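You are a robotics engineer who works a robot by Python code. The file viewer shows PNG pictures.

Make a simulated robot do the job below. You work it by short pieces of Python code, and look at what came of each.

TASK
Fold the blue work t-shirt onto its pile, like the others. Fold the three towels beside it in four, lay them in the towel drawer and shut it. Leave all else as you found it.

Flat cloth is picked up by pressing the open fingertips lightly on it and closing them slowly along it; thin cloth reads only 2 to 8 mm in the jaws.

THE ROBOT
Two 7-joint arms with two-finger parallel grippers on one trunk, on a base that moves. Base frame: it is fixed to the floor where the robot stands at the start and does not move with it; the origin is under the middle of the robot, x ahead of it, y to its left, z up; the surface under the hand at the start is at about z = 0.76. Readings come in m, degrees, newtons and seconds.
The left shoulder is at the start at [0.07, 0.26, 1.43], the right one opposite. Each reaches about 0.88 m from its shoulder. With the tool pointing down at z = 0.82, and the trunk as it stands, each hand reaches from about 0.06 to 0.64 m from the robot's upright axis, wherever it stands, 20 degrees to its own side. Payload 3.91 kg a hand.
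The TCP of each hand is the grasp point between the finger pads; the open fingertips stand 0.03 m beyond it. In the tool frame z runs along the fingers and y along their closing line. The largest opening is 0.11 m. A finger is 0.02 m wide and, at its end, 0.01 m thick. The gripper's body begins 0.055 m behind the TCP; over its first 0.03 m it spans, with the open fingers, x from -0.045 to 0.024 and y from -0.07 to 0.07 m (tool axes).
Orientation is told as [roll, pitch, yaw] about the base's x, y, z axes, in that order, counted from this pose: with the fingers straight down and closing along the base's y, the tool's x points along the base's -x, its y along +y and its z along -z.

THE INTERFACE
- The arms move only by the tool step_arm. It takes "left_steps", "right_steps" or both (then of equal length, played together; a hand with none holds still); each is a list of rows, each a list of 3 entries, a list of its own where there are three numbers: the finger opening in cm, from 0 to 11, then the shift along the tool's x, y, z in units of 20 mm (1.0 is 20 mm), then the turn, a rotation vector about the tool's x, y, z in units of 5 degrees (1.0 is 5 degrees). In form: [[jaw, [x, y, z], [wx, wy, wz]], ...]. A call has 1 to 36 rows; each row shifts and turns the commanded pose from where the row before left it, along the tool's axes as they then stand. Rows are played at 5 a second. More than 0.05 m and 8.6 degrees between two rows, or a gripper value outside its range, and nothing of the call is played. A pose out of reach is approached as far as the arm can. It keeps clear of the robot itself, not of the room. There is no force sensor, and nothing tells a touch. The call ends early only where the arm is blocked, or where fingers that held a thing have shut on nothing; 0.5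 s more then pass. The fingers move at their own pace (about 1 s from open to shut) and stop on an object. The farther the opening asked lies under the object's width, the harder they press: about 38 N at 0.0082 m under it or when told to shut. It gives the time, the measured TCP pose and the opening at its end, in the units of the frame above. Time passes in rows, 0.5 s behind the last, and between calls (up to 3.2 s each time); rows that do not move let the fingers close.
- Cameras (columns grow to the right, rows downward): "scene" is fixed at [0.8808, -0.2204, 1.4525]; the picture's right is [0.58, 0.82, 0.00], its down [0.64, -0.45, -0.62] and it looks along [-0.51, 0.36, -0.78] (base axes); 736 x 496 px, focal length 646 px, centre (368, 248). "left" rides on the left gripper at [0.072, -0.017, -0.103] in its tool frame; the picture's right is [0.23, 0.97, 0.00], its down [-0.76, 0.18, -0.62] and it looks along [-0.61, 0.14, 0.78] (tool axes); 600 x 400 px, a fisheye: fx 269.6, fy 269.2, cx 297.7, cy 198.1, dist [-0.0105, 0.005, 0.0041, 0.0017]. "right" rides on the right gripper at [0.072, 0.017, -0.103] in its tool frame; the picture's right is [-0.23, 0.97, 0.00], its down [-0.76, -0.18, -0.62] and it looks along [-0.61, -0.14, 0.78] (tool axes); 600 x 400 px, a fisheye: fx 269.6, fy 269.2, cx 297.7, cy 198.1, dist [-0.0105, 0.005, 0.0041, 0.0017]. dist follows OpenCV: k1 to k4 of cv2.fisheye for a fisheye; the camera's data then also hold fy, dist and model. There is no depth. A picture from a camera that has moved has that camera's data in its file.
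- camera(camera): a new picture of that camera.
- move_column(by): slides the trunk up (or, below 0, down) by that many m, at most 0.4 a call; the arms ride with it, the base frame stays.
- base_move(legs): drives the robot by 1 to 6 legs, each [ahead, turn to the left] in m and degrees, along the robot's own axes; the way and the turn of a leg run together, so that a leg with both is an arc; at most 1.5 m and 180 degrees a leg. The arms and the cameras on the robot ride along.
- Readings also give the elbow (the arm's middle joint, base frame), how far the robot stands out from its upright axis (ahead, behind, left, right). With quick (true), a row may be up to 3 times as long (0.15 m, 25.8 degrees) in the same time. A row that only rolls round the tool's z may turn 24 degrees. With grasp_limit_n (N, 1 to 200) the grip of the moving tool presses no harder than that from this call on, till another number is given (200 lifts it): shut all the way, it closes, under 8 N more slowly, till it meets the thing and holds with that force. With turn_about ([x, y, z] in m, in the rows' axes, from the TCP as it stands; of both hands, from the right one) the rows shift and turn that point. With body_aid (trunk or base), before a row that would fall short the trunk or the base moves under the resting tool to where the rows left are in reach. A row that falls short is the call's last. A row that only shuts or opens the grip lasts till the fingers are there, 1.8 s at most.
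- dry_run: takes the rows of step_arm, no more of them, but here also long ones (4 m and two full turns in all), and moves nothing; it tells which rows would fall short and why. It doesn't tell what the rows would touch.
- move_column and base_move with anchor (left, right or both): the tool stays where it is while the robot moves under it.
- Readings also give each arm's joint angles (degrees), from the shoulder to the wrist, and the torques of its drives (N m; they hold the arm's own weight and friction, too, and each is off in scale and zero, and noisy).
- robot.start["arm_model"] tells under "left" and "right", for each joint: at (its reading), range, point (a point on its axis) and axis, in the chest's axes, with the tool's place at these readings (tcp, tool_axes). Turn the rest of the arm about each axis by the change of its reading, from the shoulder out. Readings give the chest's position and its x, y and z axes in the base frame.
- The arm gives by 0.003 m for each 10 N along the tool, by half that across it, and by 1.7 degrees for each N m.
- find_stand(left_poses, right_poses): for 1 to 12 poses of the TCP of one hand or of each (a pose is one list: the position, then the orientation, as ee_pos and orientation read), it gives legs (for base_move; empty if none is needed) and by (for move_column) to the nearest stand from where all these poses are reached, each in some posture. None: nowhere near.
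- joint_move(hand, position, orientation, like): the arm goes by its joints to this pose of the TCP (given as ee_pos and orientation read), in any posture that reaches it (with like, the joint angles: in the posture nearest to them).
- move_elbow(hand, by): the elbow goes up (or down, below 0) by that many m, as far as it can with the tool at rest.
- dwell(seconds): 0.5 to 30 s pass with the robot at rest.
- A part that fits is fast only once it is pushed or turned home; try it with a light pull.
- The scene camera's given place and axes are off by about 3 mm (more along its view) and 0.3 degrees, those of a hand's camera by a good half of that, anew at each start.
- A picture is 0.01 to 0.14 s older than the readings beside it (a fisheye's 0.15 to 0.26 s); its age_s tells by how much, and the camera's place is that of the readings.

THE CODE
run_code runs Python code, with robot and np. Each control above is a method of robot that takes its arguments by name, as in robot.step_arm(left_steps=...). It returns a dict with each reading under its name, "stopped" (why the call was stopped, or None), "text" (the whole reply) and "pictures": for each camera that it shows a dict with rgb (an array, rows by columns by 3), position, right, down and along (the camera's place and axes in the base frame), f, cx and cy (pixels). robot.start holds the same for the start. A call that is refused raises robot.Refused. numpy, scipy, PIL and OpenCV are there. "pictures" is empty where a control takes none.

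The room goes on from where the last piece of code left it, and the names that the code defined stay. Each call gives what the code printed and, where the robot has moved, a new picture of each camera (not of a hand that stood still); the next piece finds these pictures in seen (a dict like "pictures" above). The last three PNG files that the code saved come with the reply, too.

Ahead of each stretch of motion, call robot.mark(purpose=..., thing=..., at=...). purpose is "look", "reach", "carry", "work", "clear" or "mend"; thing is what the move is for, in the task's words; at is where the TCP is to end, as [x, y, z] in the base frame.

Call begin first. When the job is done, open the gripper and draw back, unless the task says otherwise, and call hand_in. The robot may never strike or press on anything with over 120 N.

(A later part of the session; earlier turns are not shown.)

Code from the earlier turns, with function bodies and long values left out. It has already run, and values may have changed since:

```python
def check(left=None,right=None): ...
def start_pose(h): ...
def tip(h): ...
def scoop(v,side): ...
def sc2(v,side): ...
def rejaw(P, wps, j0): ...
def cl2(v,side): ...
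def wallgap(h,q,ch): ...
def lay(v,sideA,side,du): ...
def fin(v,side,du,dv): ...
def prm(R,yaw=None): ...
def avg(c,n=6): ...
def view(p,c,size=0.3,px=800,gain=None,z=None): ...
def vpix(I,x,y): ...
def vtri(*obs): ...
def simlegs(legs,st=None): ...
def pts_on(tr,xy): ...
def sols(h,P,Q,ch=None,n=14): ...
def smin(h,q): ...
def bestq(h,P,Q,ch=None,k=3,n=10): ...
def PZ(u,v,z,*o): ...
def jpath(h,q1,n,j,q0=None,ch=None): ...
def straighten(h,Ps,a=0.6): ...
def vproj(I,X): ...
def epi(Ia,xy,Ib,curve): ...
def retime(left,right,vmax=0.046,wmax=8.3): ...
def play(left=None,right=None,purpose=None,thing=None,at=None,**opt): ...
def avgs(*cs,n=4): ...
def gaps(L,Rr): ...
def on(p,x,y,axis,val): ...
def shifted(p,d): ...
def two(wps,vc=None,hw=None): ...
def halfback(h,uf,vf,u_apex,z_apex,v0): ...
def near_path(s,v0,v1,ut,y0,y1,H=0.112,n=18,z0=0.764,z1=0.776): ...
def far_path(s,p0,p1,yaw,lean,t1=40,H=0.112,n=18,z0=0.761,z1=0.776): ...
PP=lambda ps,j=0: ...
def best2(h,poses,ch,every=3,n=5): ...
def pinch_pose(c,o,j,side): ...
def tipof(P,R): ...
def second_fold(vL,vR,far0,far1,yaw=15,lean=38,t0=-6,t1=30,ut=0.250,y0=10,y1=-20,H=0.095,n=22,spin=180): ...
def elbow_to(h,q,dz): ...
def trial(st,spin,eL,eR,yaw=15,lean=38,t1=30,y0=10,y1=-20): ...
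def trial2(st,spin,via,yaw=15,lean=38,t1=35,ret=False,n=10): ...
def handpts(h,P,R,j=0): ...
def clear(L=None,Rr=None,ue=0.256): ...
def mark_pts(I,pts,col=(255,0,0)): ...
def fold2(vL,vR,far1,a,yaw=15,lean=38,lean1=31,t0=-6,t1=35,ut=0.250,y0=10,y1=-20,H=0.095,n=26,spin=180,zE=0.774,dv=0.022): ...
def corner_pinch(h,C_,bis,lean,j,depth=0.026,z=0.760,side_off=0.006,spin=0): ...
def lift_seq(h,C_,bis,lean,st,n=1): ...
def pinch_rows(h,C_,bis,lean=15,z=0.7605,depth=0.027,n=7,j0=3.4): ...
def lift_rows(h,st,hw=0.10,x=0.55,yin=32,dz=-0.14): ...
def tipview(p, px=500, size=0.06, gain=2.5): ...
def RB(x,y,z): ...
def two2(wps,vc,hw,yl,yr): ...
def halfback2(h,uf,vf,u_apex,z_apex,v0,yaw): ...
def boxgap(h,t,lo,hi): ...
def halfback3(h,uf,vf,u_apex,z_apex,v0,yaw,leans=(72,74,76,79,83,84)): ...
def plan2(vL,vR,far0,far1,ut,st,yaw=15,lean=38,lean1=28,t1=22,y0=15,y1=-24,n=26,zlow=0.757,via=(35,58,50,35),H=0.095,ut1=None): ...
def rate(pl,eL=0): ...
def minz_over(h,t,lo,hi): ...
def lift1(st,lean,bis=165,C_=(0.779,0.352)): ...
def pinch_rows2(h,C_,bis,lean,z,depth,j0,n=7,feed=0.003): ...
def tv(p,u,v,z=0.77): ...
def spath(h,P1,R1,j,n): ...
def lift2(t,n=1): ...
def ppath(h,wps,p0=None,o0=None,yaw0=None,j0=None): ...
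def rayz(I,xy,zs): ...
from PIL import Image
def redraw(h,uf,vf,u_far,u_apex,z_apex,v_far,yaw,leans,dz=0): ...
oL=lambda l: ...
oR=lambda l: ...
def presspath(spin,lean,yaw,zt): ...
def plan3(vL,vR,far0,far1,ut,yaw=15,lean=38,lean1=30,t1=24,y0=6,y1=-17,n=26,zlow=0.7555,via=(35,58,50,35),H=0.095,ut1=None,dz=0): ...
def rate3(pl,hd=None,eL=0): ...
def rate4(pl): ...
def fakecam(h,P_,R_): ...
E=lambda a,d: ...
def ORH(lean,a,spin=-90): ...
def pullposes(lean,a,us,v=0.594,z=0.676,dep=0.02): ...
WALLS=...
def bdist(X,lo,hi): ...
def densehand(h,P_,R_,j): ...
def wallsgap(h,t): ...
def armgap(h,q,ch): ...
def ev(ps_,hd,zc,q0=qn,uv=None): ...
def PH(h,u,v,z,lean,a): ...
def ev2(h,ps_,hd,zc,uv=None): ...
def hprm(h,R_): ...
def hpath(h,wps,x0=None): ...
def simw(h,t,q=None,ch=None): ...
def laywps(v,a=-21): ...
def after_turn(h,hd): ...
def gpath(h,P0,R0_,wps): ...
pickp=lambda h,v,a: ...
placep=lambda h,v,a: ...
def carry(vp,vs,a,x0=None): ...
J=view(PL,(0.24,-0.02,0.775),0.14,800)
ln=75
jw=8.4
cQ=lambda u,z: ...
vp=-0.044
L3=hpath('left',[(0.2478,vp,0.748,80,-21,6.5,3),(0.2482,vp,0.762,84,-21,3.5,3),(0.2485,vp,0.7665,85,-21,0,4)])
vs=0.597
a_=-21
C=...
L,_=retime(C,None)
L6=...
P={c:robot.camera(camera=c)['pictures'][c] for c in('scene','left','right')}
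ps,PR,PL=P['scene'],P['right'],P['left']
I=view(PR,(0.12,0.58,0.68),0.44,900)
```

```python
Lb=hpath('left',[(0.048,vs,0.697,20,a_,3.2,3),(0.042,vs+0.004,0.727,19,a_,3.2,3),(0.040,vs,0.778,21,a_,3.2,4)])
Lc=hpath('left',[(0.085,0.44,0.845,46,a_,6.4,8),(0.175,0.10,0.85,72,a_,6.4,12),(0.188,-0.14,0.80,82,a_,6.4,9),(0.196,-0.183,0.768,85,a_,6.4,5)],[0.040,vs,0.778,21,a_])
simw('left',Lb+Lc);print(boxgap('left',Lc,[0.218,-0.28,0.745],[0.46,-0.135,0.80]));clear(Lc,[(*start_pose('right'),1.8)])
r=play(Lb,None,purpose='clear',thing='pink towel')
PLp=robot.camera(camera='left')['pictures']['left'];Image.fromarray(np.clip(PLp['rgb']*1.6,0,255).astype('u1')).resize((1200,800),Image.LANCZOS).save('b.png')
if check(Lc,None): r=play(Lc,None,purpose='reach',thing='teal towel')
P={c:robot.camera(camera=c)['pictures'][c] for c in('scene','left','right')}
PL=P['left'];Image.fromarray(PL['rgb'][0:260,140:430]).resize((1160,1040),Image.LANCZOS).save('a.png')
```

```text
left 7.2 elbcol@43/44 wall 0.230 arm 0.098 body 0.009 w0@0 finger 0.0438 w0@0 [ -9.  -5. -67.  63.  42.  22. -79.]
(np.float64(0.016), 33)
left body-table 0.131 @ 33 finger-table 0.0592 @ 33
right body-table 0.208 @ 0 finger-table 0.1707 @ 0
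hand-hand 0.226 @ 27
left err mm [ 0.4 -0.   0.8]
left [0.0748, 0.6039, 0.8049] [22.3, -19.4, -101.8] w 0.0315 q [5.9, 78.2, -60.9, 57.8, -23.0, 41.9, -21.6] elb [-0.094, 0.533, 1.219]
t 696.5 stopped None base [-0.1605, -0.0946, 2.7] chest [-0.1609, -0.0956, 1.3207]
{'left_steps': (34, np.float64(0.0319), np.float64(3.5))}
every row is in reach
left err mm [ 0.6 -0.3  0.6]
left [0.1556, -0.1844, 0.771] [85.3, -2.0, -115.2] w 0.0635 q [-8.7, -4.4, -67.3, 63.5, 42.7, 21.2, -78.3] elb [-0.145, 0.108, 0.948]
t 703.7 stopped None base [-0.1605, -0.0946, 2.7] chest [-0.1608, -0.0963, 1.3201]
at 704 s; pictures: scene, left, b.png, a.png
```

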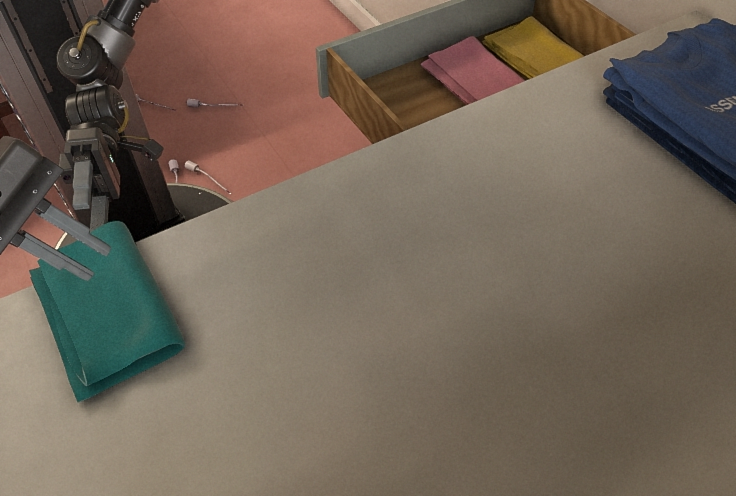

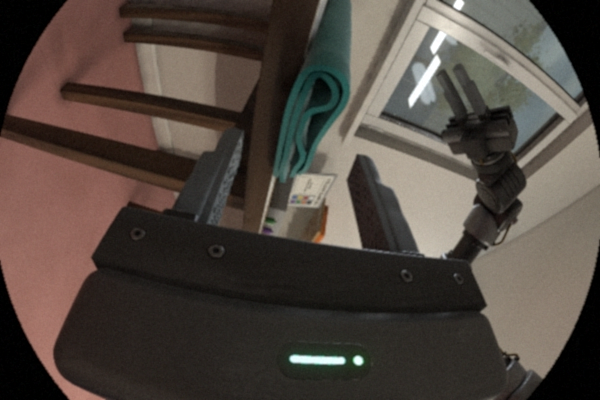

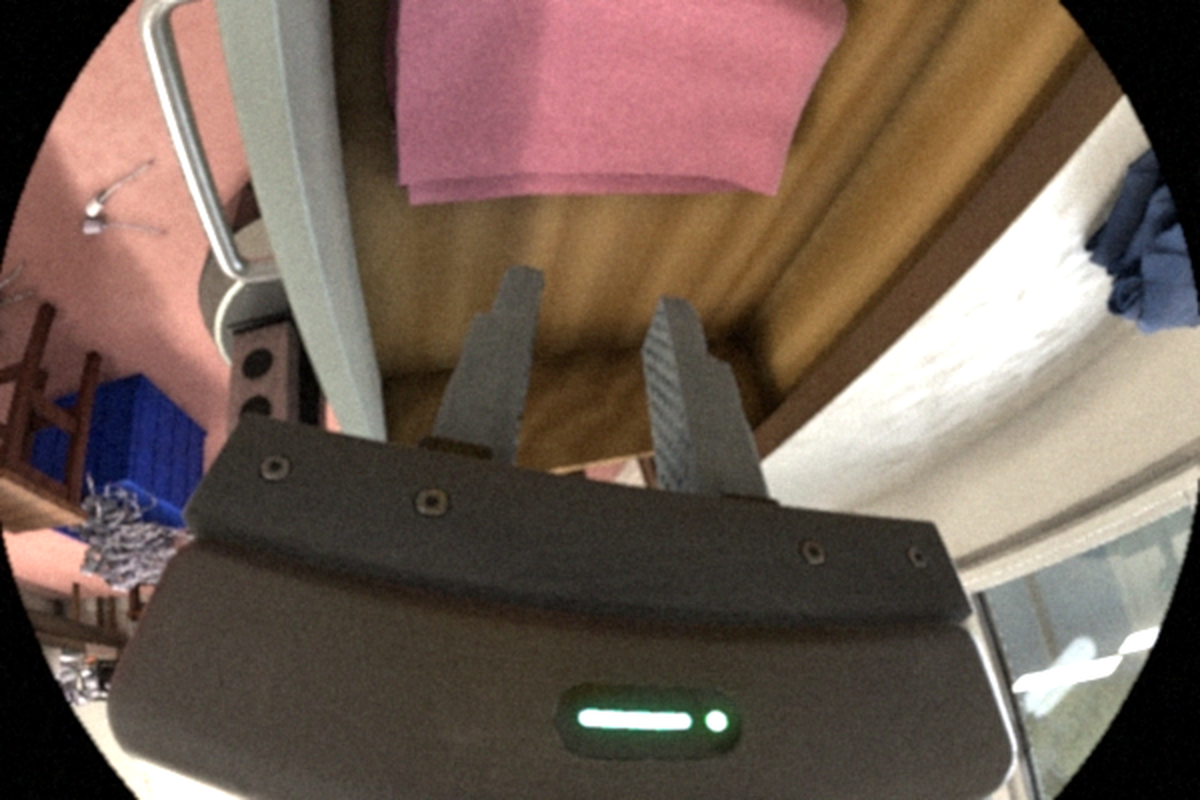

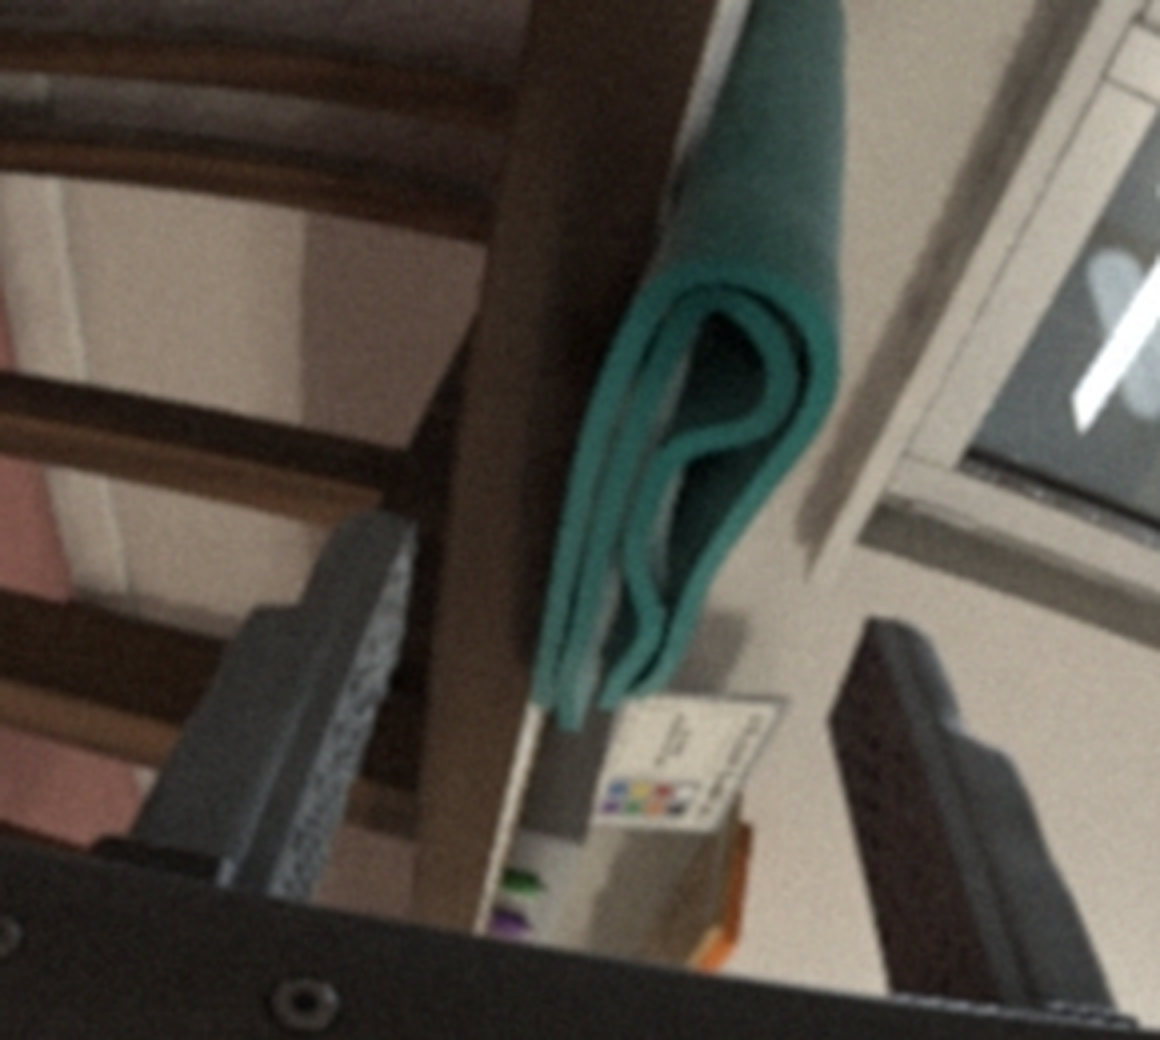

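```python
Pk=J.info['geo'][0]
A=view(Pk,(0.235,-0.18,0.775),0.09,800);B=view(PL,(0.235,-0.18,0.775),0.13,800)
Image.fromarray(np.hstack([np.array(A),np.array(B)])).save('a.png')
print(on(PLp,205,101,2,0.645),on(PLp,388,97,2,0.645))
```

```text
[-0.005  0.528  0.645] [0.221 0.532 0.645]
at 704 s; pictures: a.png
```

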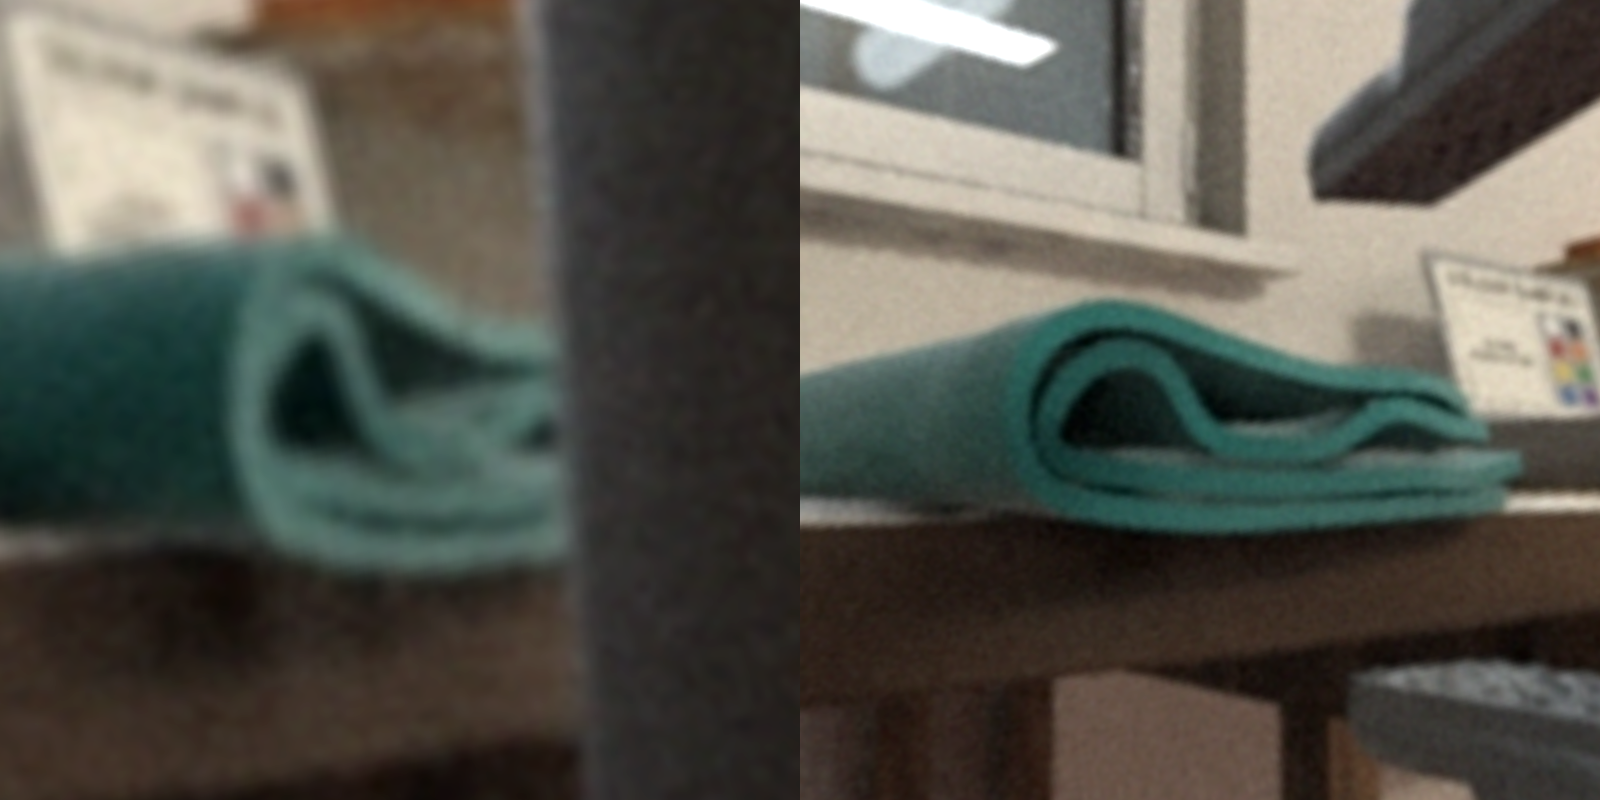

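```python
print('spine',vtri((A,232,410),(B,212,420)))
print('top apex',vtri((A,325,235),(B,320,300)))
print('inner apex',vtri((A,315,305),(B,330,350)))
print('bottom lowest',vtri((A,400,575),(B,400,533)))
print('inner valley',vtri((A,430,450),(B,460,452)))
print('inner bump',vtri((A,525,395),(B,600,412)))
print('top flat',vtri((A,490,335),(B,560,378)))
for x,y in((10,527),(150,520),(780,510)):print('edge',on(*vpix(B,x,y),0,0.253),end=' ')
print()
for x,y in((10,700),(400,662),(780,610)):print('under',on(*vpix(B,x,y),2,0.73),end=' ')
ps=P['scene'];print();print([on(ps,x,y,2,0.76) for x,y in((5,296),(22,289),(140,240),(200,216),(300,173))])
```

```text
spine (array([ 0.2384, -0.1475,  0.7716]), array([0.0011, 0.0011]))
top apex (array([ 0.2376, -0.1661,  0.7913]), array([0.0011, 0.0011]))
inner apex (array([ 0.2411, -0.1707,  0.7841]), array([0.0011, 0.0011]))
bottom lowest (array([ 0.2351, -0.1802,  0.7543]), array([0.0009, 0.0009]))
inner valley (array([ 0.2399, -0.198 ,  0.7684]), array([0.0014, 0.0014]))
inner bump (array([ 0.2485, -0.2461,  0.7777]), array([0.0009, 0.0009]))
top flat (array([ 0.2481, -0.2335,  0.7846]), array([0.0015, 0.0015]))
edge [ 0.253 -0.124  0.755] edge [ 0.253 -0.145  0.756] edge [ 0.253 -0.321  0.755] 
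under [ 0.259 -0.126  0.73 ] under [ 0.25  -0.193  0.73 ] under [ 0.254 -0.321  0.73 ] 
[array([ 0.251, -0.315,  0.76 ]), array([ 0.251, -0.294,  0.76 ]), array([ 0.251, -0.135,  0.76 ]), array([ 0.252, -0.048,  0.76 ]), array([0.249, 0.114, 0.76 ])]
at 704 s; pictures: none, as the robot has not moved
```

```python
WALLS[5]=([0.2525,-0.5,0.73],[1,0.97,0.76])
vq=-0.201;aq=-22
c1=cQ(0.276,0.800);c2=cQ(0.278,0.7695);c3=cQ(0.2575,0.7695)
La=hpath('left',[(0.222,-0.191,0.762,80,aq,jw,3),(c1[0]-0.004,vq+0.002,c1[1],ln,aq,jw,4),(c2[0],vq,c2[1],ln,aq,jw,5)])
Lb=hpath('left',[(c3[0],vq,c3[1],ln,aq,jw,5)],[c2[0],vq,c2[1],ln,aq])
L3=hpath('left',[(0.2462,vq,0.748,80,aq,6.5,3),(0.2465,vq,0.762,84,aq,3.5,3),(0.2468,vq,0.7665,85,aq,0,4)],[c3[0],vq,c3[1],ln,aq])
simw('left',La+Lb+L3);clear(La+Lb+L3,[(*start_pose('right'),1.8)])
if check(La+Lb+L3,None):
    r=play(La,None,purpose='reach',thing='teal towel');e=tip('left')[2]-c2[1];print('give',e)
    if 0.0008<e<0.006: r=play(Lb+L3,None)
P={c:robot.camera(camera=c)['pictures'][c] for c in('scene','left','right')}
PL=P['left'];Image.fromarray(PL['rgb'][0:260,140:430]).resize((1160,1040),Image.LANCZOS).save('a.png')
```

```text
left 6.1 j2@11/27 wall 0.751 arm 0.121 body 0.048 w5@11 finger 0.0028 w5@26 [ -3.  -9. -65.  56.  40.  21. -76.]
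left body-table 0.052 @ 11 finger-table -0.0823 @ 11
right body-table 0.208 @ 0 finger-table 0.1706 @ 0
hand-hand 0.19 @ 6
{'left_steps': (27, np.float64(0.0126), np.float64(1.9))}
left hand would fall short: row 10, 11, 12 (row 10: the arm would meet the robot's body; short by 0.005 m and 0.0 degrees; the last pose is in reach with the trunk moved by -0.05 m; with body_aid the robot looks for a place from which the rows are in reach)
at 704 s; pictures: scene, a.png
```

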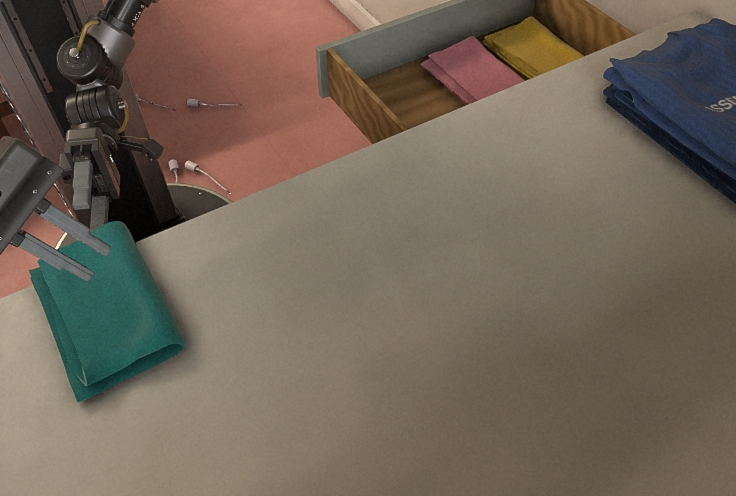

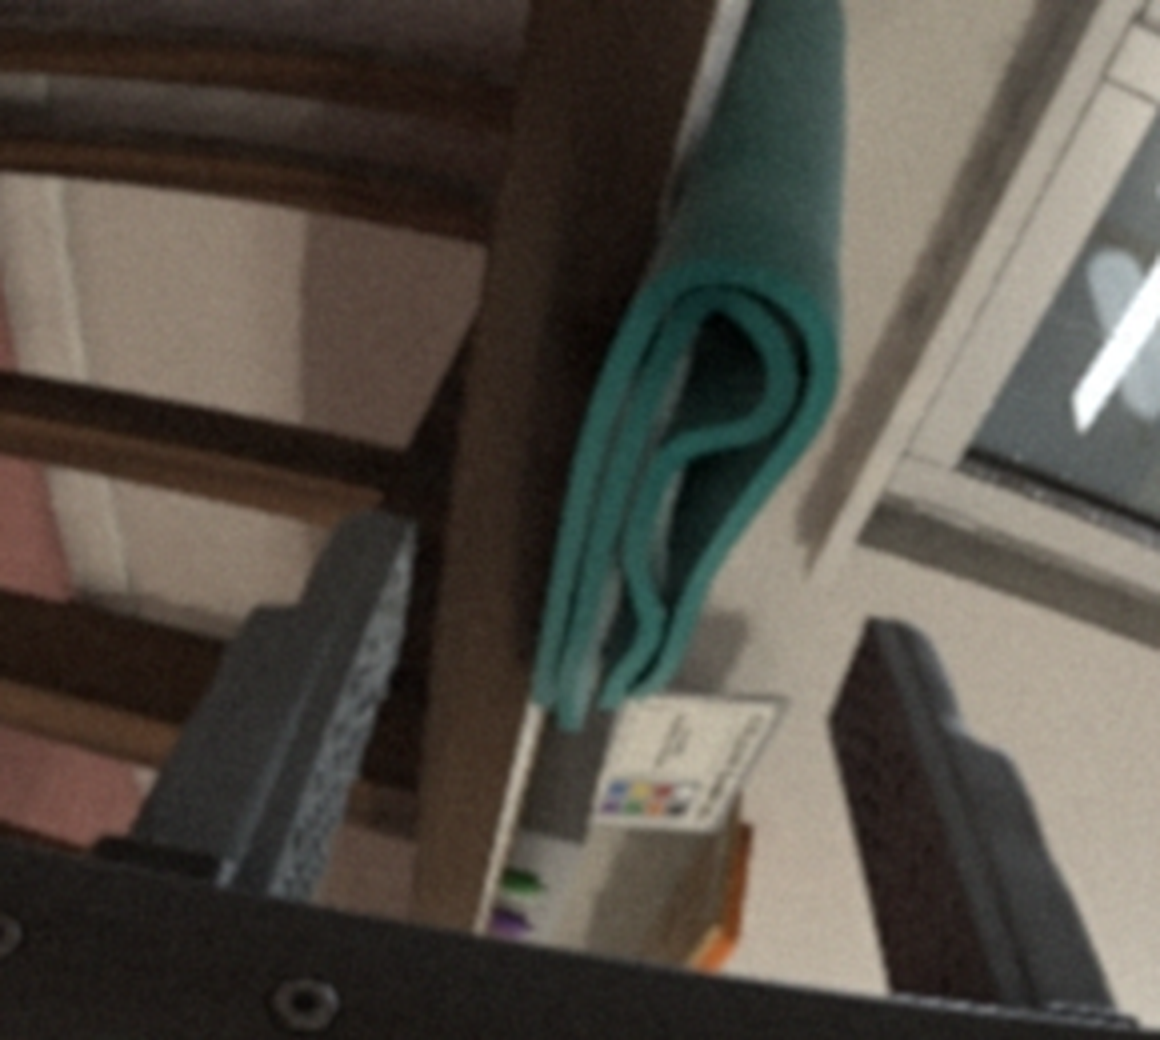

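```python
done=False
for aq in(-26,-29,-32):
    vq=-0.199
    c1=cQ(0.274,0.800);c2=cQ(0.276,0.7695);c3=cQ(0.2572,0.7695);uc=0.2505-0.01*np.sin(np.radians(-aq))
    La=hpath('left',[(0.222,-0.189,0.762,80,(aq-21)/2,jw,3),(c1[0]-0.004,vq+0.002,c1[1],ln,aq,jw,4),(c2[0],vq,c2[1],ln,aq,jw,5)])
    Lb=hpath('left',[(c3[0],vq,c3[1],ln,aq,jw,5)],[c2[0],vq,c2[1],ln,aq])
    L3=hpath('left',[(uc-0.0005,vq,0.748,80,aq,6.5,3),(uc,vq,0.762,84,aq,3.5,3),(uc,vq,0.7665,85,aq,0,4)],[c3[0],vq,c3[1],ln,aq])
    print(aq);simw('left',La+Lb+L3)
    if check(La+Lb+L3,None):
        r=play(La,None,purpose='reach',thing='teal towel');e=tip('left')[2]-c2[1];print('give',e)
        if 0.0008<e<0.006: r=play(Lb+L3,None)
        break
P={c:robot.camera(camera=c)['pictures'][c] for c in('scene','left','right')}
PL=P['left'];Image.fromarray(PL['rgb'][0:260,140:430]).resize((1160,1040),Image.LANCZOS).save('a.png')
```

```text
-26
left 8.8 elbcol@0/27 wall 0.751 arm 0.117 body 0.046 w5@11 finger 0.0029 w5@26 [ -2.  -5. -67.  59.  37.  19. -75.]
{'left_steps': (27, np.float64(0.012), np.float64(2.0))}
every row is in reach
left err mm [ 0.3 -0.3  2.4]
left [0.2251, -0.2032, 0.7383] [76.9, -6.5, -119.4] w 0.0844 q [0.5, -6.7, -63.7, 56.2, 30.9, 12.0, -71.5] elb [-0.082, 0.096, 0.948]
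t 706.5 stopped None base [-0.1605, -0.0946, 2.7] chest [-0.1615, -0.0958, 1.3202]
give 0.0026130539004939335
left err mm [0.3 0.1 0.5]
left [0.2054, -0.2013, 0.7694] [85.3, -2.0, -120.0] w 0.0106 q [-1.9, -5.4, -66.4, 59.5, 36.2, 19.2, -76.1] elb [-0.1, 0.103, 0.946]
t 709.9 stopped None base [-0.1605, -0.0946, 2.7] chest [-0.1609, -0.0959, 1.3201]
at 710 s; pictures: scene, left, a.png
```

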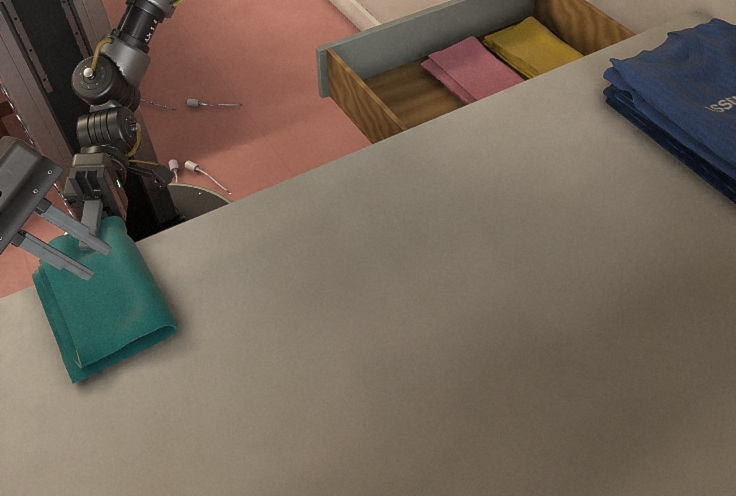

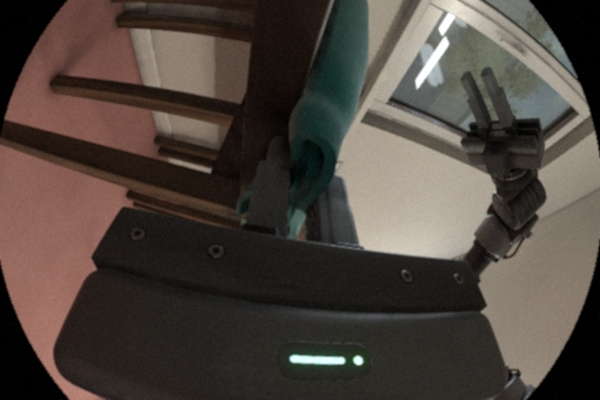

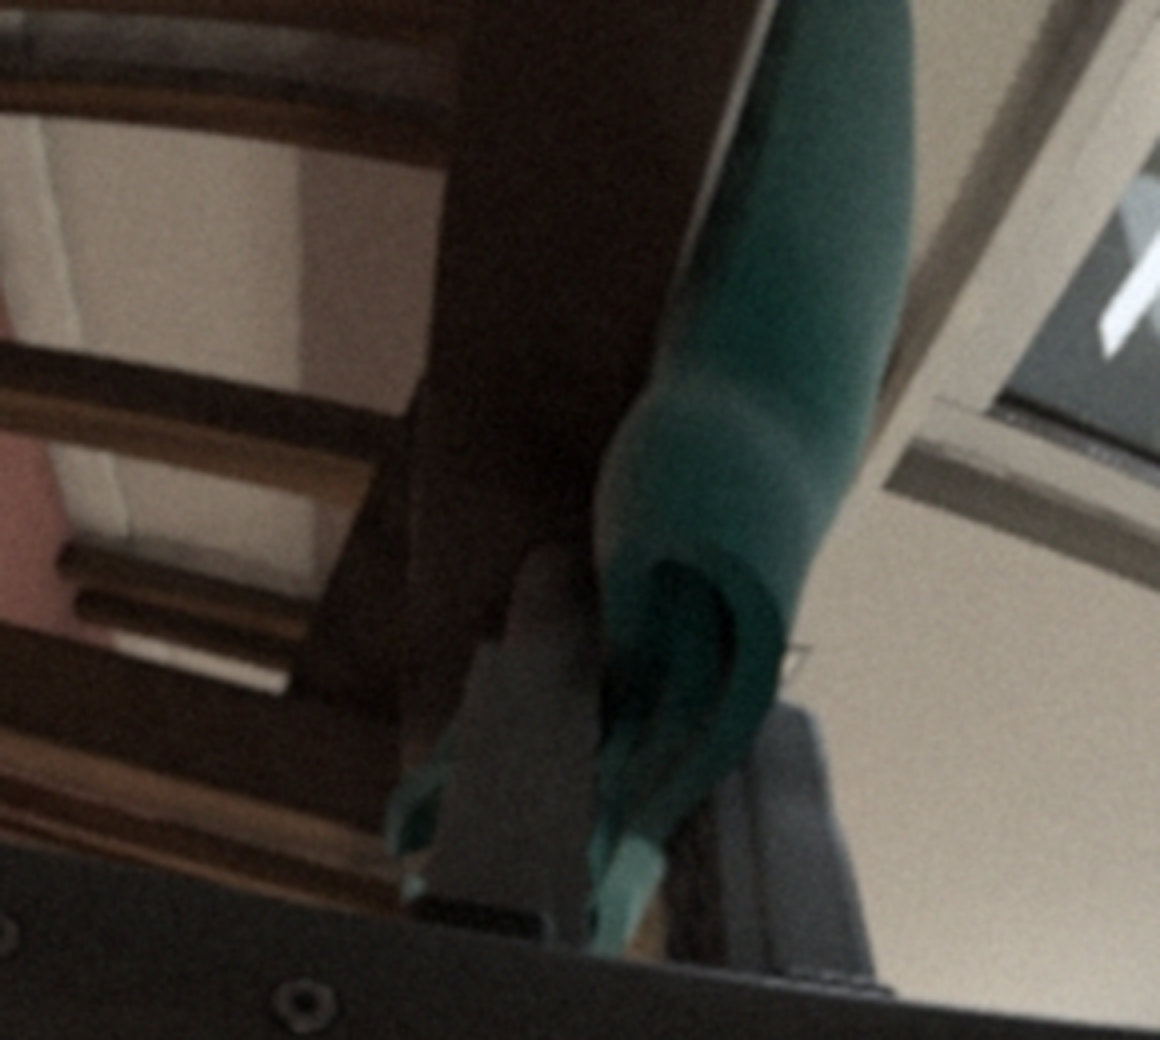

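```python
vp=vq;vs=0.438;a_=aq
C=hpath('left',[(0.248,vp+0.003,0.815,80,a_,0,4),(0.258,vp+0.04,0.885,73,a_,0,6),(0.262,vp+0.14,0.925,69,a_,0,7),(0.225,0.19,0.94,66,a_,0,11),(0.18,vs-0.05,0.935,58,a_,0,9),(0.185,vs,0.88,45,a_,0,6),(0.207,vs,0.84,34,a_,0,4)])
simw('left',C);clear(C,[(*start_pose('right'),1.8)])
L,_=retime(C,None)
if check(L[:36],None) and check(L[::2],None): r=play(C,None,purpose='carry',thing='teal towel')
P={c:robot.camera(camera=c)['pictures'][c] for c in('scene','left','right')}
ps,PR,PL=P['scene'],P['right'],P['left']
I=view(PR,(0.17,0.43,0.74),0.44,900)
Image.fromarray(np.hstack([np.array(I),np.array(Image.fromarray(ps['rgb'][0:200,340:540]).resize((900,900),Image.LANCZOS))])).save('a.png')
```

```text
left 12.3 j2@0/47 wall 0.365 arm 0.145 body 0.074 w5@0 finger 0.0089 w5@0 [  8.  77. -47.  89. -22.  19. -12.]
left body-table 0.079 @ 0 finger-table 0.0106 @ 0
right body-table 0.208 @ 0 finger-table 0.1707 @ 0
hand-hand 0.132 @ 12
{'left_steps': (36, np.float64(0.0261), np.float64(1.3))}
every row is in reach
{'left_steps': (24, np.float64(0.0514), np.float64(5.8))}
every row is in reach
left err mm [0.4 1.4 0.4]
left [0.2255, 0.0933, 0.9485] [69.6, -9.6, -118.6] w 0.0103 q [0.4, 49.8, -57.7, 129.7, 21.2, -26.9, -53.5] elb [-0.097, 0.44, 1.055]
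t 715.2 stopped None base [-0.1605, -0.0946, 2.7] chest [-0.1609, -0.0953, 1.3197]
left err mm [0.5 1.  0.2]
left [0.2249, 0.4369, 0.8626] [37.0, -21.2, -109.3] w 0.0099 q [9.6, 77.8, -49.3, 88.9, -21.1, 19.0, -11.4] elb [-0.082, 0.533, 1.222]
t 720.4 stopped None base [-0.1605, -0.0946, 2.7] chest [-0.1607, -0.0955, 1.3202]
at 721 s; pictures: scene, left, a.png
```

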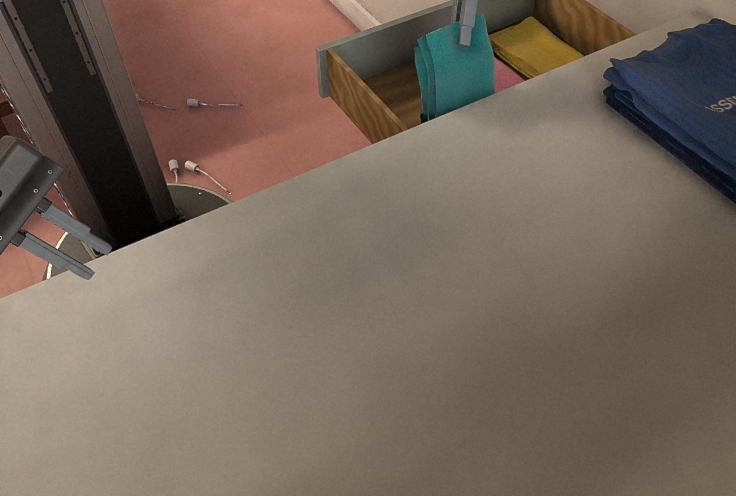

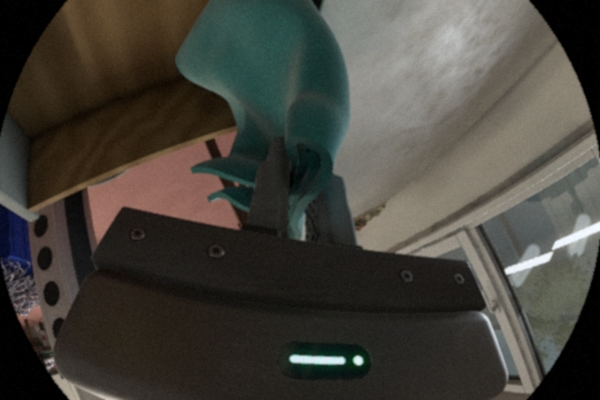

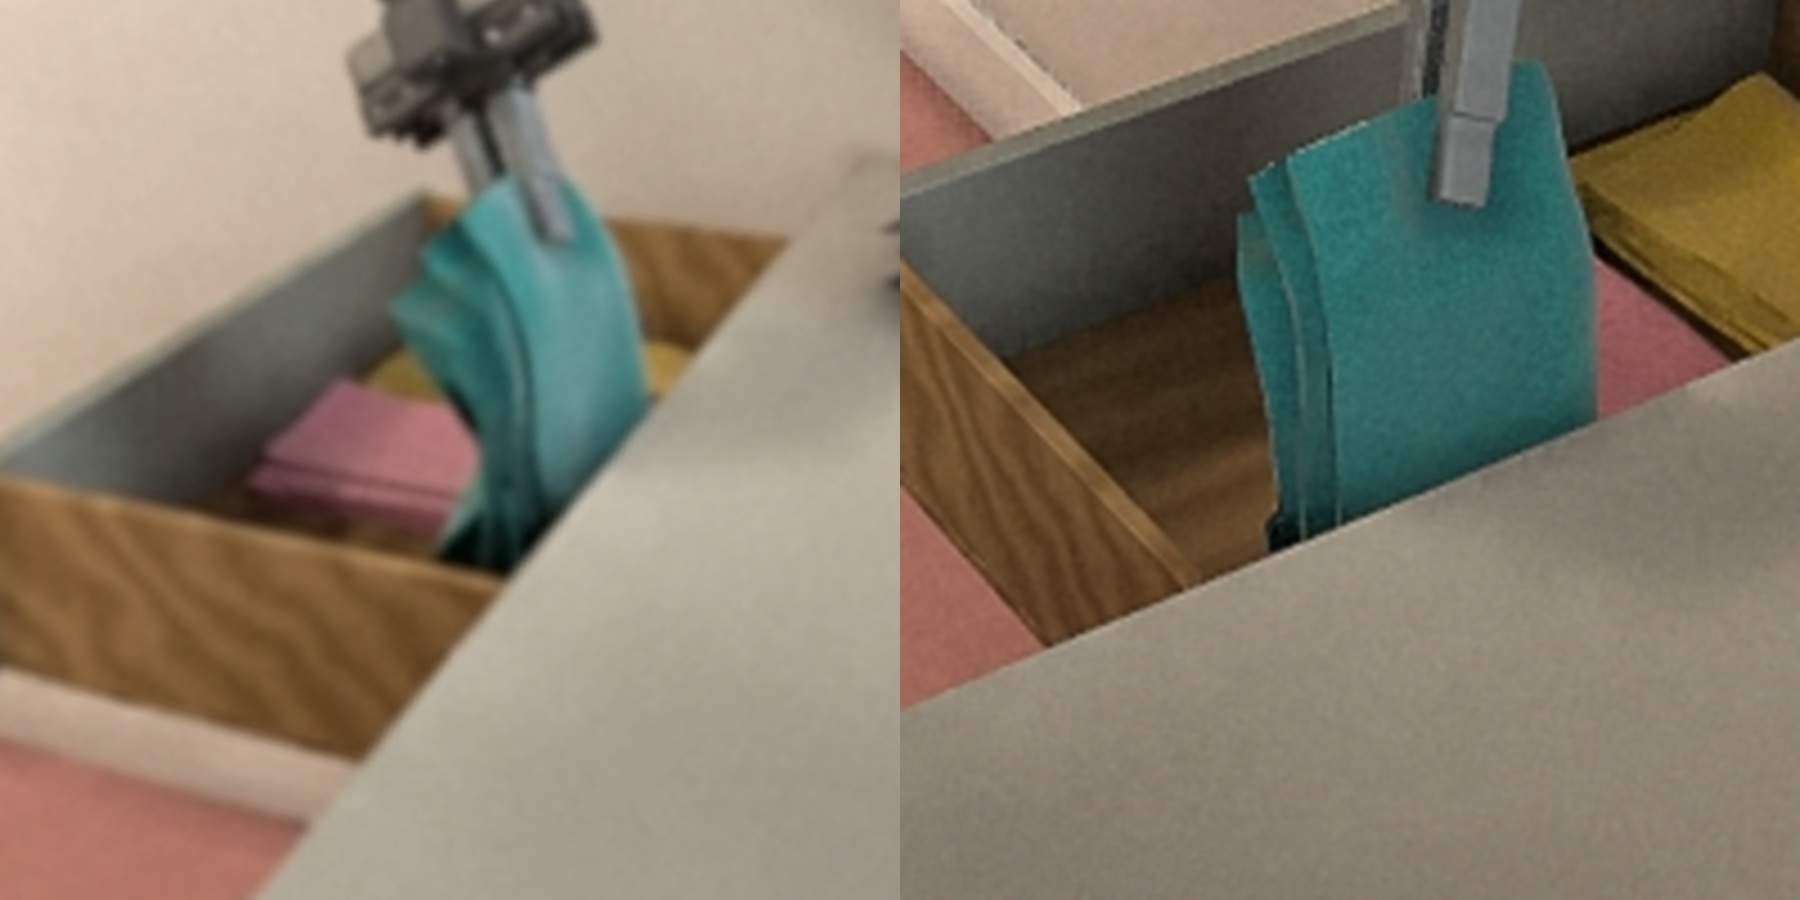

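```python
Jv=view(PL,(0.19,0.39,0.71),0.26,900);Iv=view(PR,(0.19,0.38,0.73),0.22,900)
Image.fromarray(np.hstack([np.array(Iv),np.array(Jv)])).save('a.png')
for x,y in((177,62),(183,78),(228,100),(237,130),(193,168),(210,2)):print((x,y),on(PL,x,y,1,0.365),on(PL,x,y,1,0.375),on(PL,x,y,2,0.66))
```

```text
(177, 62) [0.176 0.365 0.63 ] [0.174 0.375 0.644] [0.173 0.386 0.66 ]
(183, 78) [0.176 0.365 0.664] [0.175 0.375 0.676] [0.177 0.362 0.66 ]
(228, 100) [0.211 0.365 0.717] [0.208 0.375 0.726] [0.232 0.305 0.66 ]
(237, 130) [0.206 0.365 0.757] [0.203 0.375 0.765] [0.247 0.234 0.66 ]
(193, 168) [0.156 0.365 0.781] [0.155 0.375 0.787] [0.167 0.17  0.66 ]
(210, 2) [0.258 0.365 0.476] [0.253 0.375 0.497] [0.209 0.45  0.66 ]
at 721 s; pictures: a.png
```

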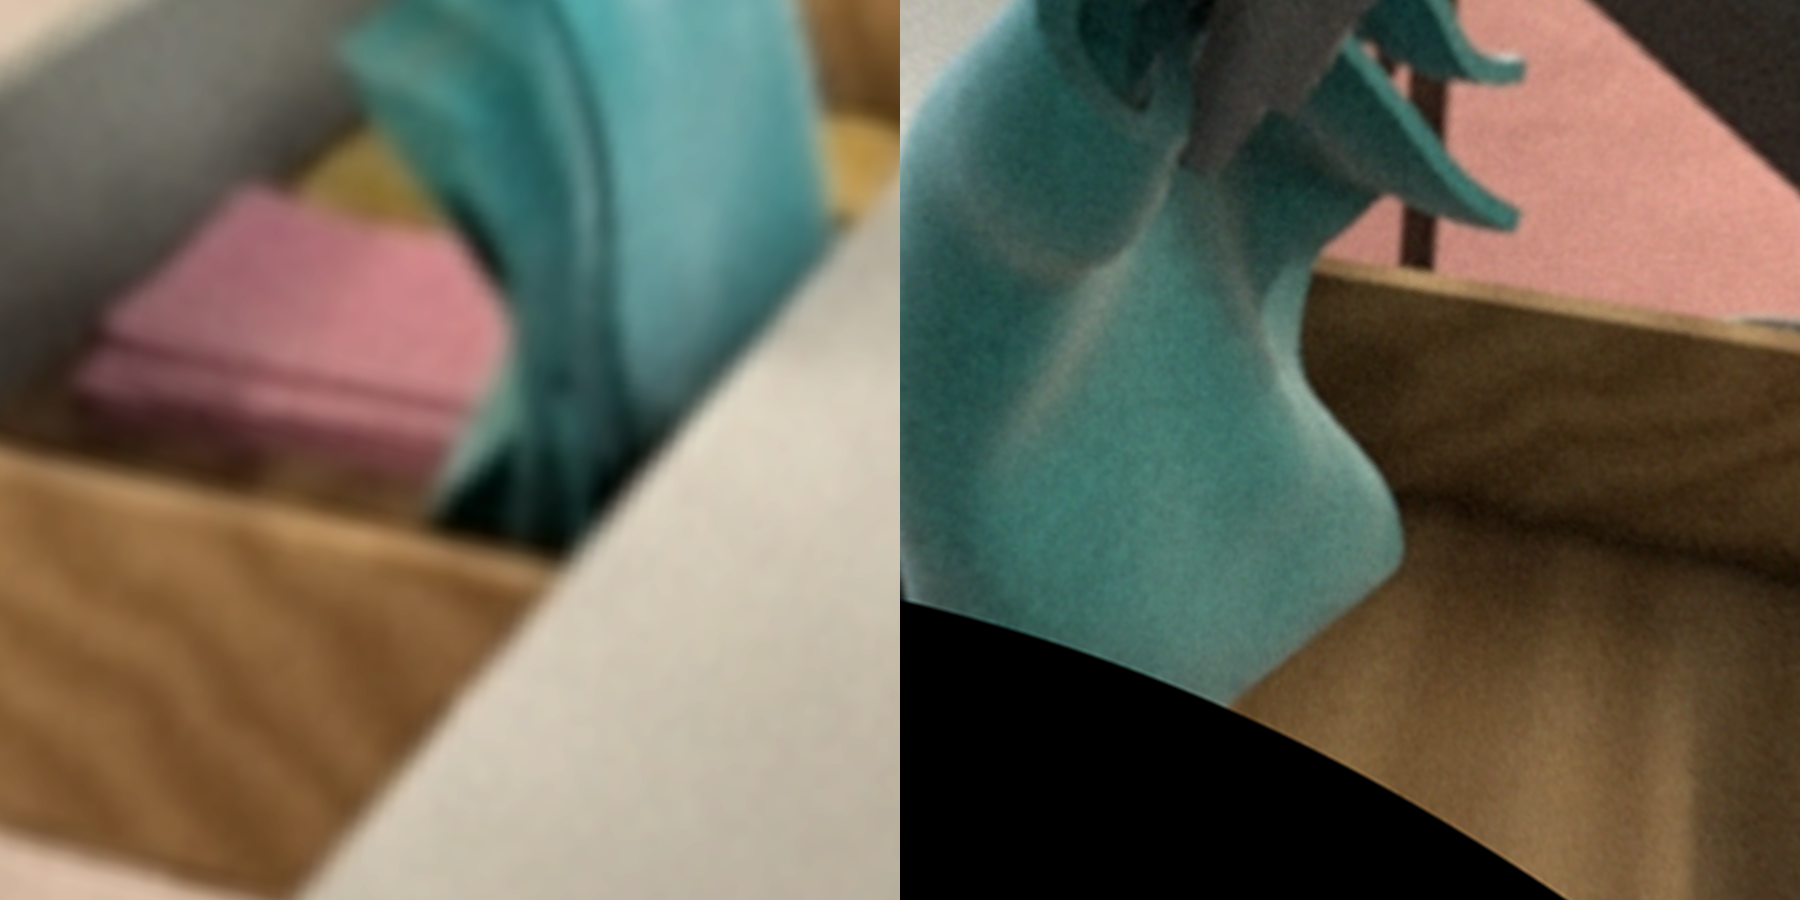

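```python
L6=hpath('left',[(0.214,vs,0.810,30,a_,0,4),(0.176,vs,0.797,30,a_,0,3),(0.126,vs,0.778,29,a_,0,4),(0.088,vs,0.752,26,a_,0,4),(0.064,vs,0.723,22,a_,0,4),(0.048,vs,0.700,18,a_,0,4)])
simw('left',L6)
if check(L6,None): r=play(L6,None,purpose='carry',thing='teal towel')
P={c:robot.camera(camera=c)['pictures'][c] for c in('scene','left','right')}
ps,PR,PL=P['scene'],P['right'],P['left']
Image.fromarray(np.hstack([np.array(Image.fromarray(np.clip(PL['rgb'][:300,180:480]*1.8,0,255).astype('u1')).resize((900,900),Image.LANCZOS)),np.array(Image.fromarray(ps['rgb'][0:200,320:520]).resize((900,900),Image.LANCZOS))])).save('a.png')
```

```text
left 54.3 j5@3/23 wall 0.365 arm 0.098 body 0.012 w0@22 finger 0.0580 w5@4 [ -0.  70. -58.  75. -20.  22. -17.]
{'left_steps': (23, np.float64(0.016), np.float64(1.5))}
every row is in reach
left err mm [ 0.2  0.6 -0.3]
left [0.0728, 0.4476, 0.7253] [19.9, -24.6, -102.7] w 0.0099 q [-0.6, 70.0, -57.2, 75.2, -20.5, 22.4, -17.6] elb [-0.103, 0.514, 1.166]
t 727.3 stopped None base [-0.1605, -0.0946, 2.7] chest [-0.1609, -0.0955, 1.3202]
at 728 s; pictures: scene, left, a.png
```

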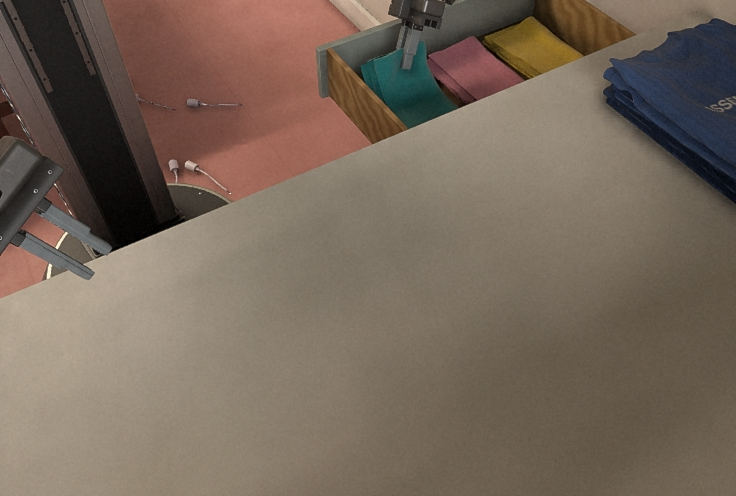

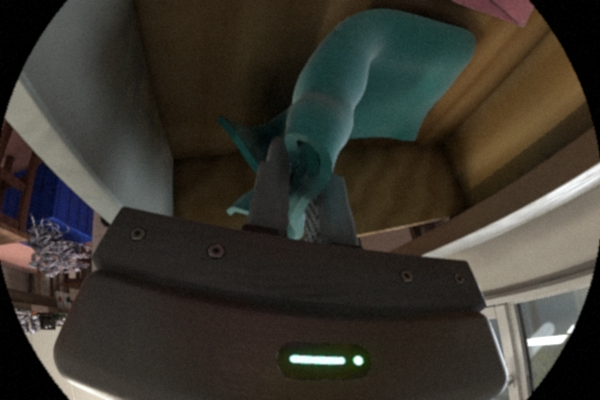

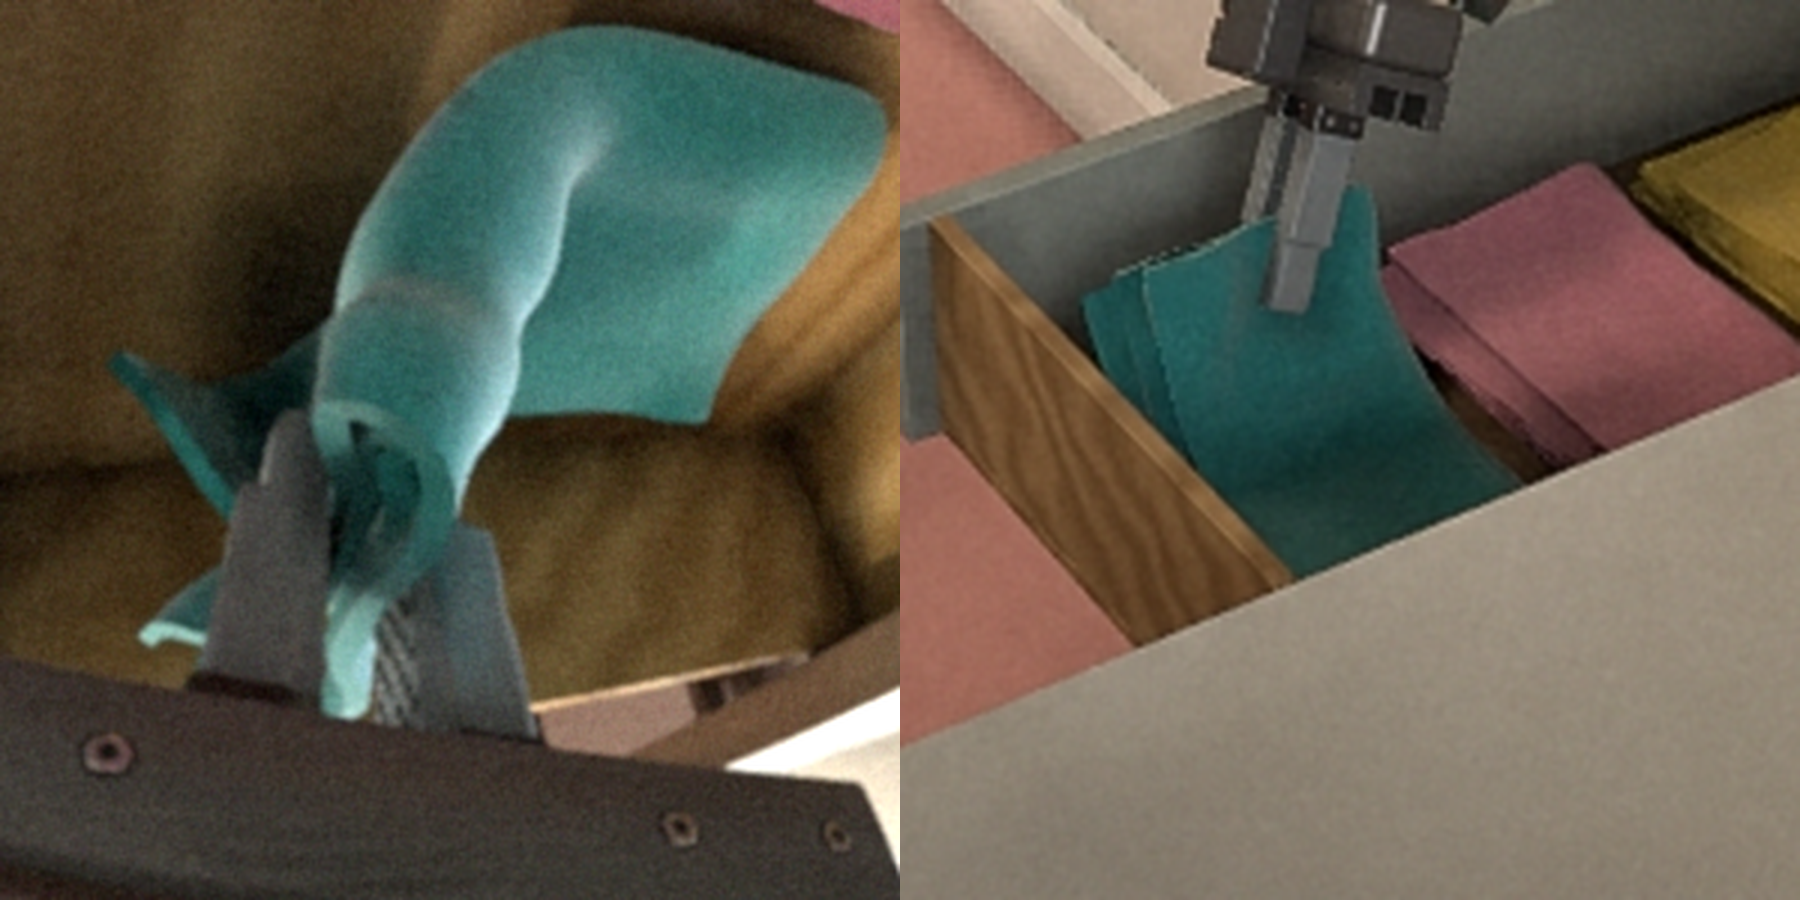

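```python
Lb=hpath('left',[(0.048,vs,0.700,18,a_,3.4,3),(0.042,vs+0.008,0.730,17,a_,3.4,3),(0.030,vs+0.012,0.785,20,-22,3.4,4)])
q1=simw('left',Lb)
if check(Lb,None): r=play(Lb,None,purpose='clear',thing='teal towel')
P={c:robot.camera(camera=c)['pictures'][c] for c in('scene','left','right')}
ps,PR,PL=P['scene'],P['right'],P['left'];FD=P
Image.fromarray(np.clip(PL['rgb']*1.8,0,255).astype('u1')).resize((1200,800),Image.LANCZOS).save('a.png')
Image.fromarray(ps['rgb'][0:160,300:650]).resize((1400,640),Image.LANCZOS).save('b.png')
view(PR,(0.1,0.55,0.66),0.5,1000).save('c.png')
```

```text
left 49.0 j4@9/10 wall 0.361 arm 0.098 body 0.012 w0@0 finger 0.0459 w0@0 [-12.  86. -56.  95.  -6.  16.  -8.]
{'left_steps': (10, np.float64(0.016), np.float64(2.0))}
every row is in reach
left err mm [-0.   1.2  0.4]
left [0.0542, 0.4597, 0.8115] [21.6, -20.6, -102.1] w 0.0338 q [-11.7, 86.2, -56.0, 95.0, -5.5, 15.8, -8.4] elb [-0.113, 0.543, 1.267]
t 730.6 stopped None base [-0.1605, -0.0946, 2.7] chest [-0.1608, -0.0954, 1.3202]
at 731 s; pictures: scene, left, a.png, b.png, c.png
```

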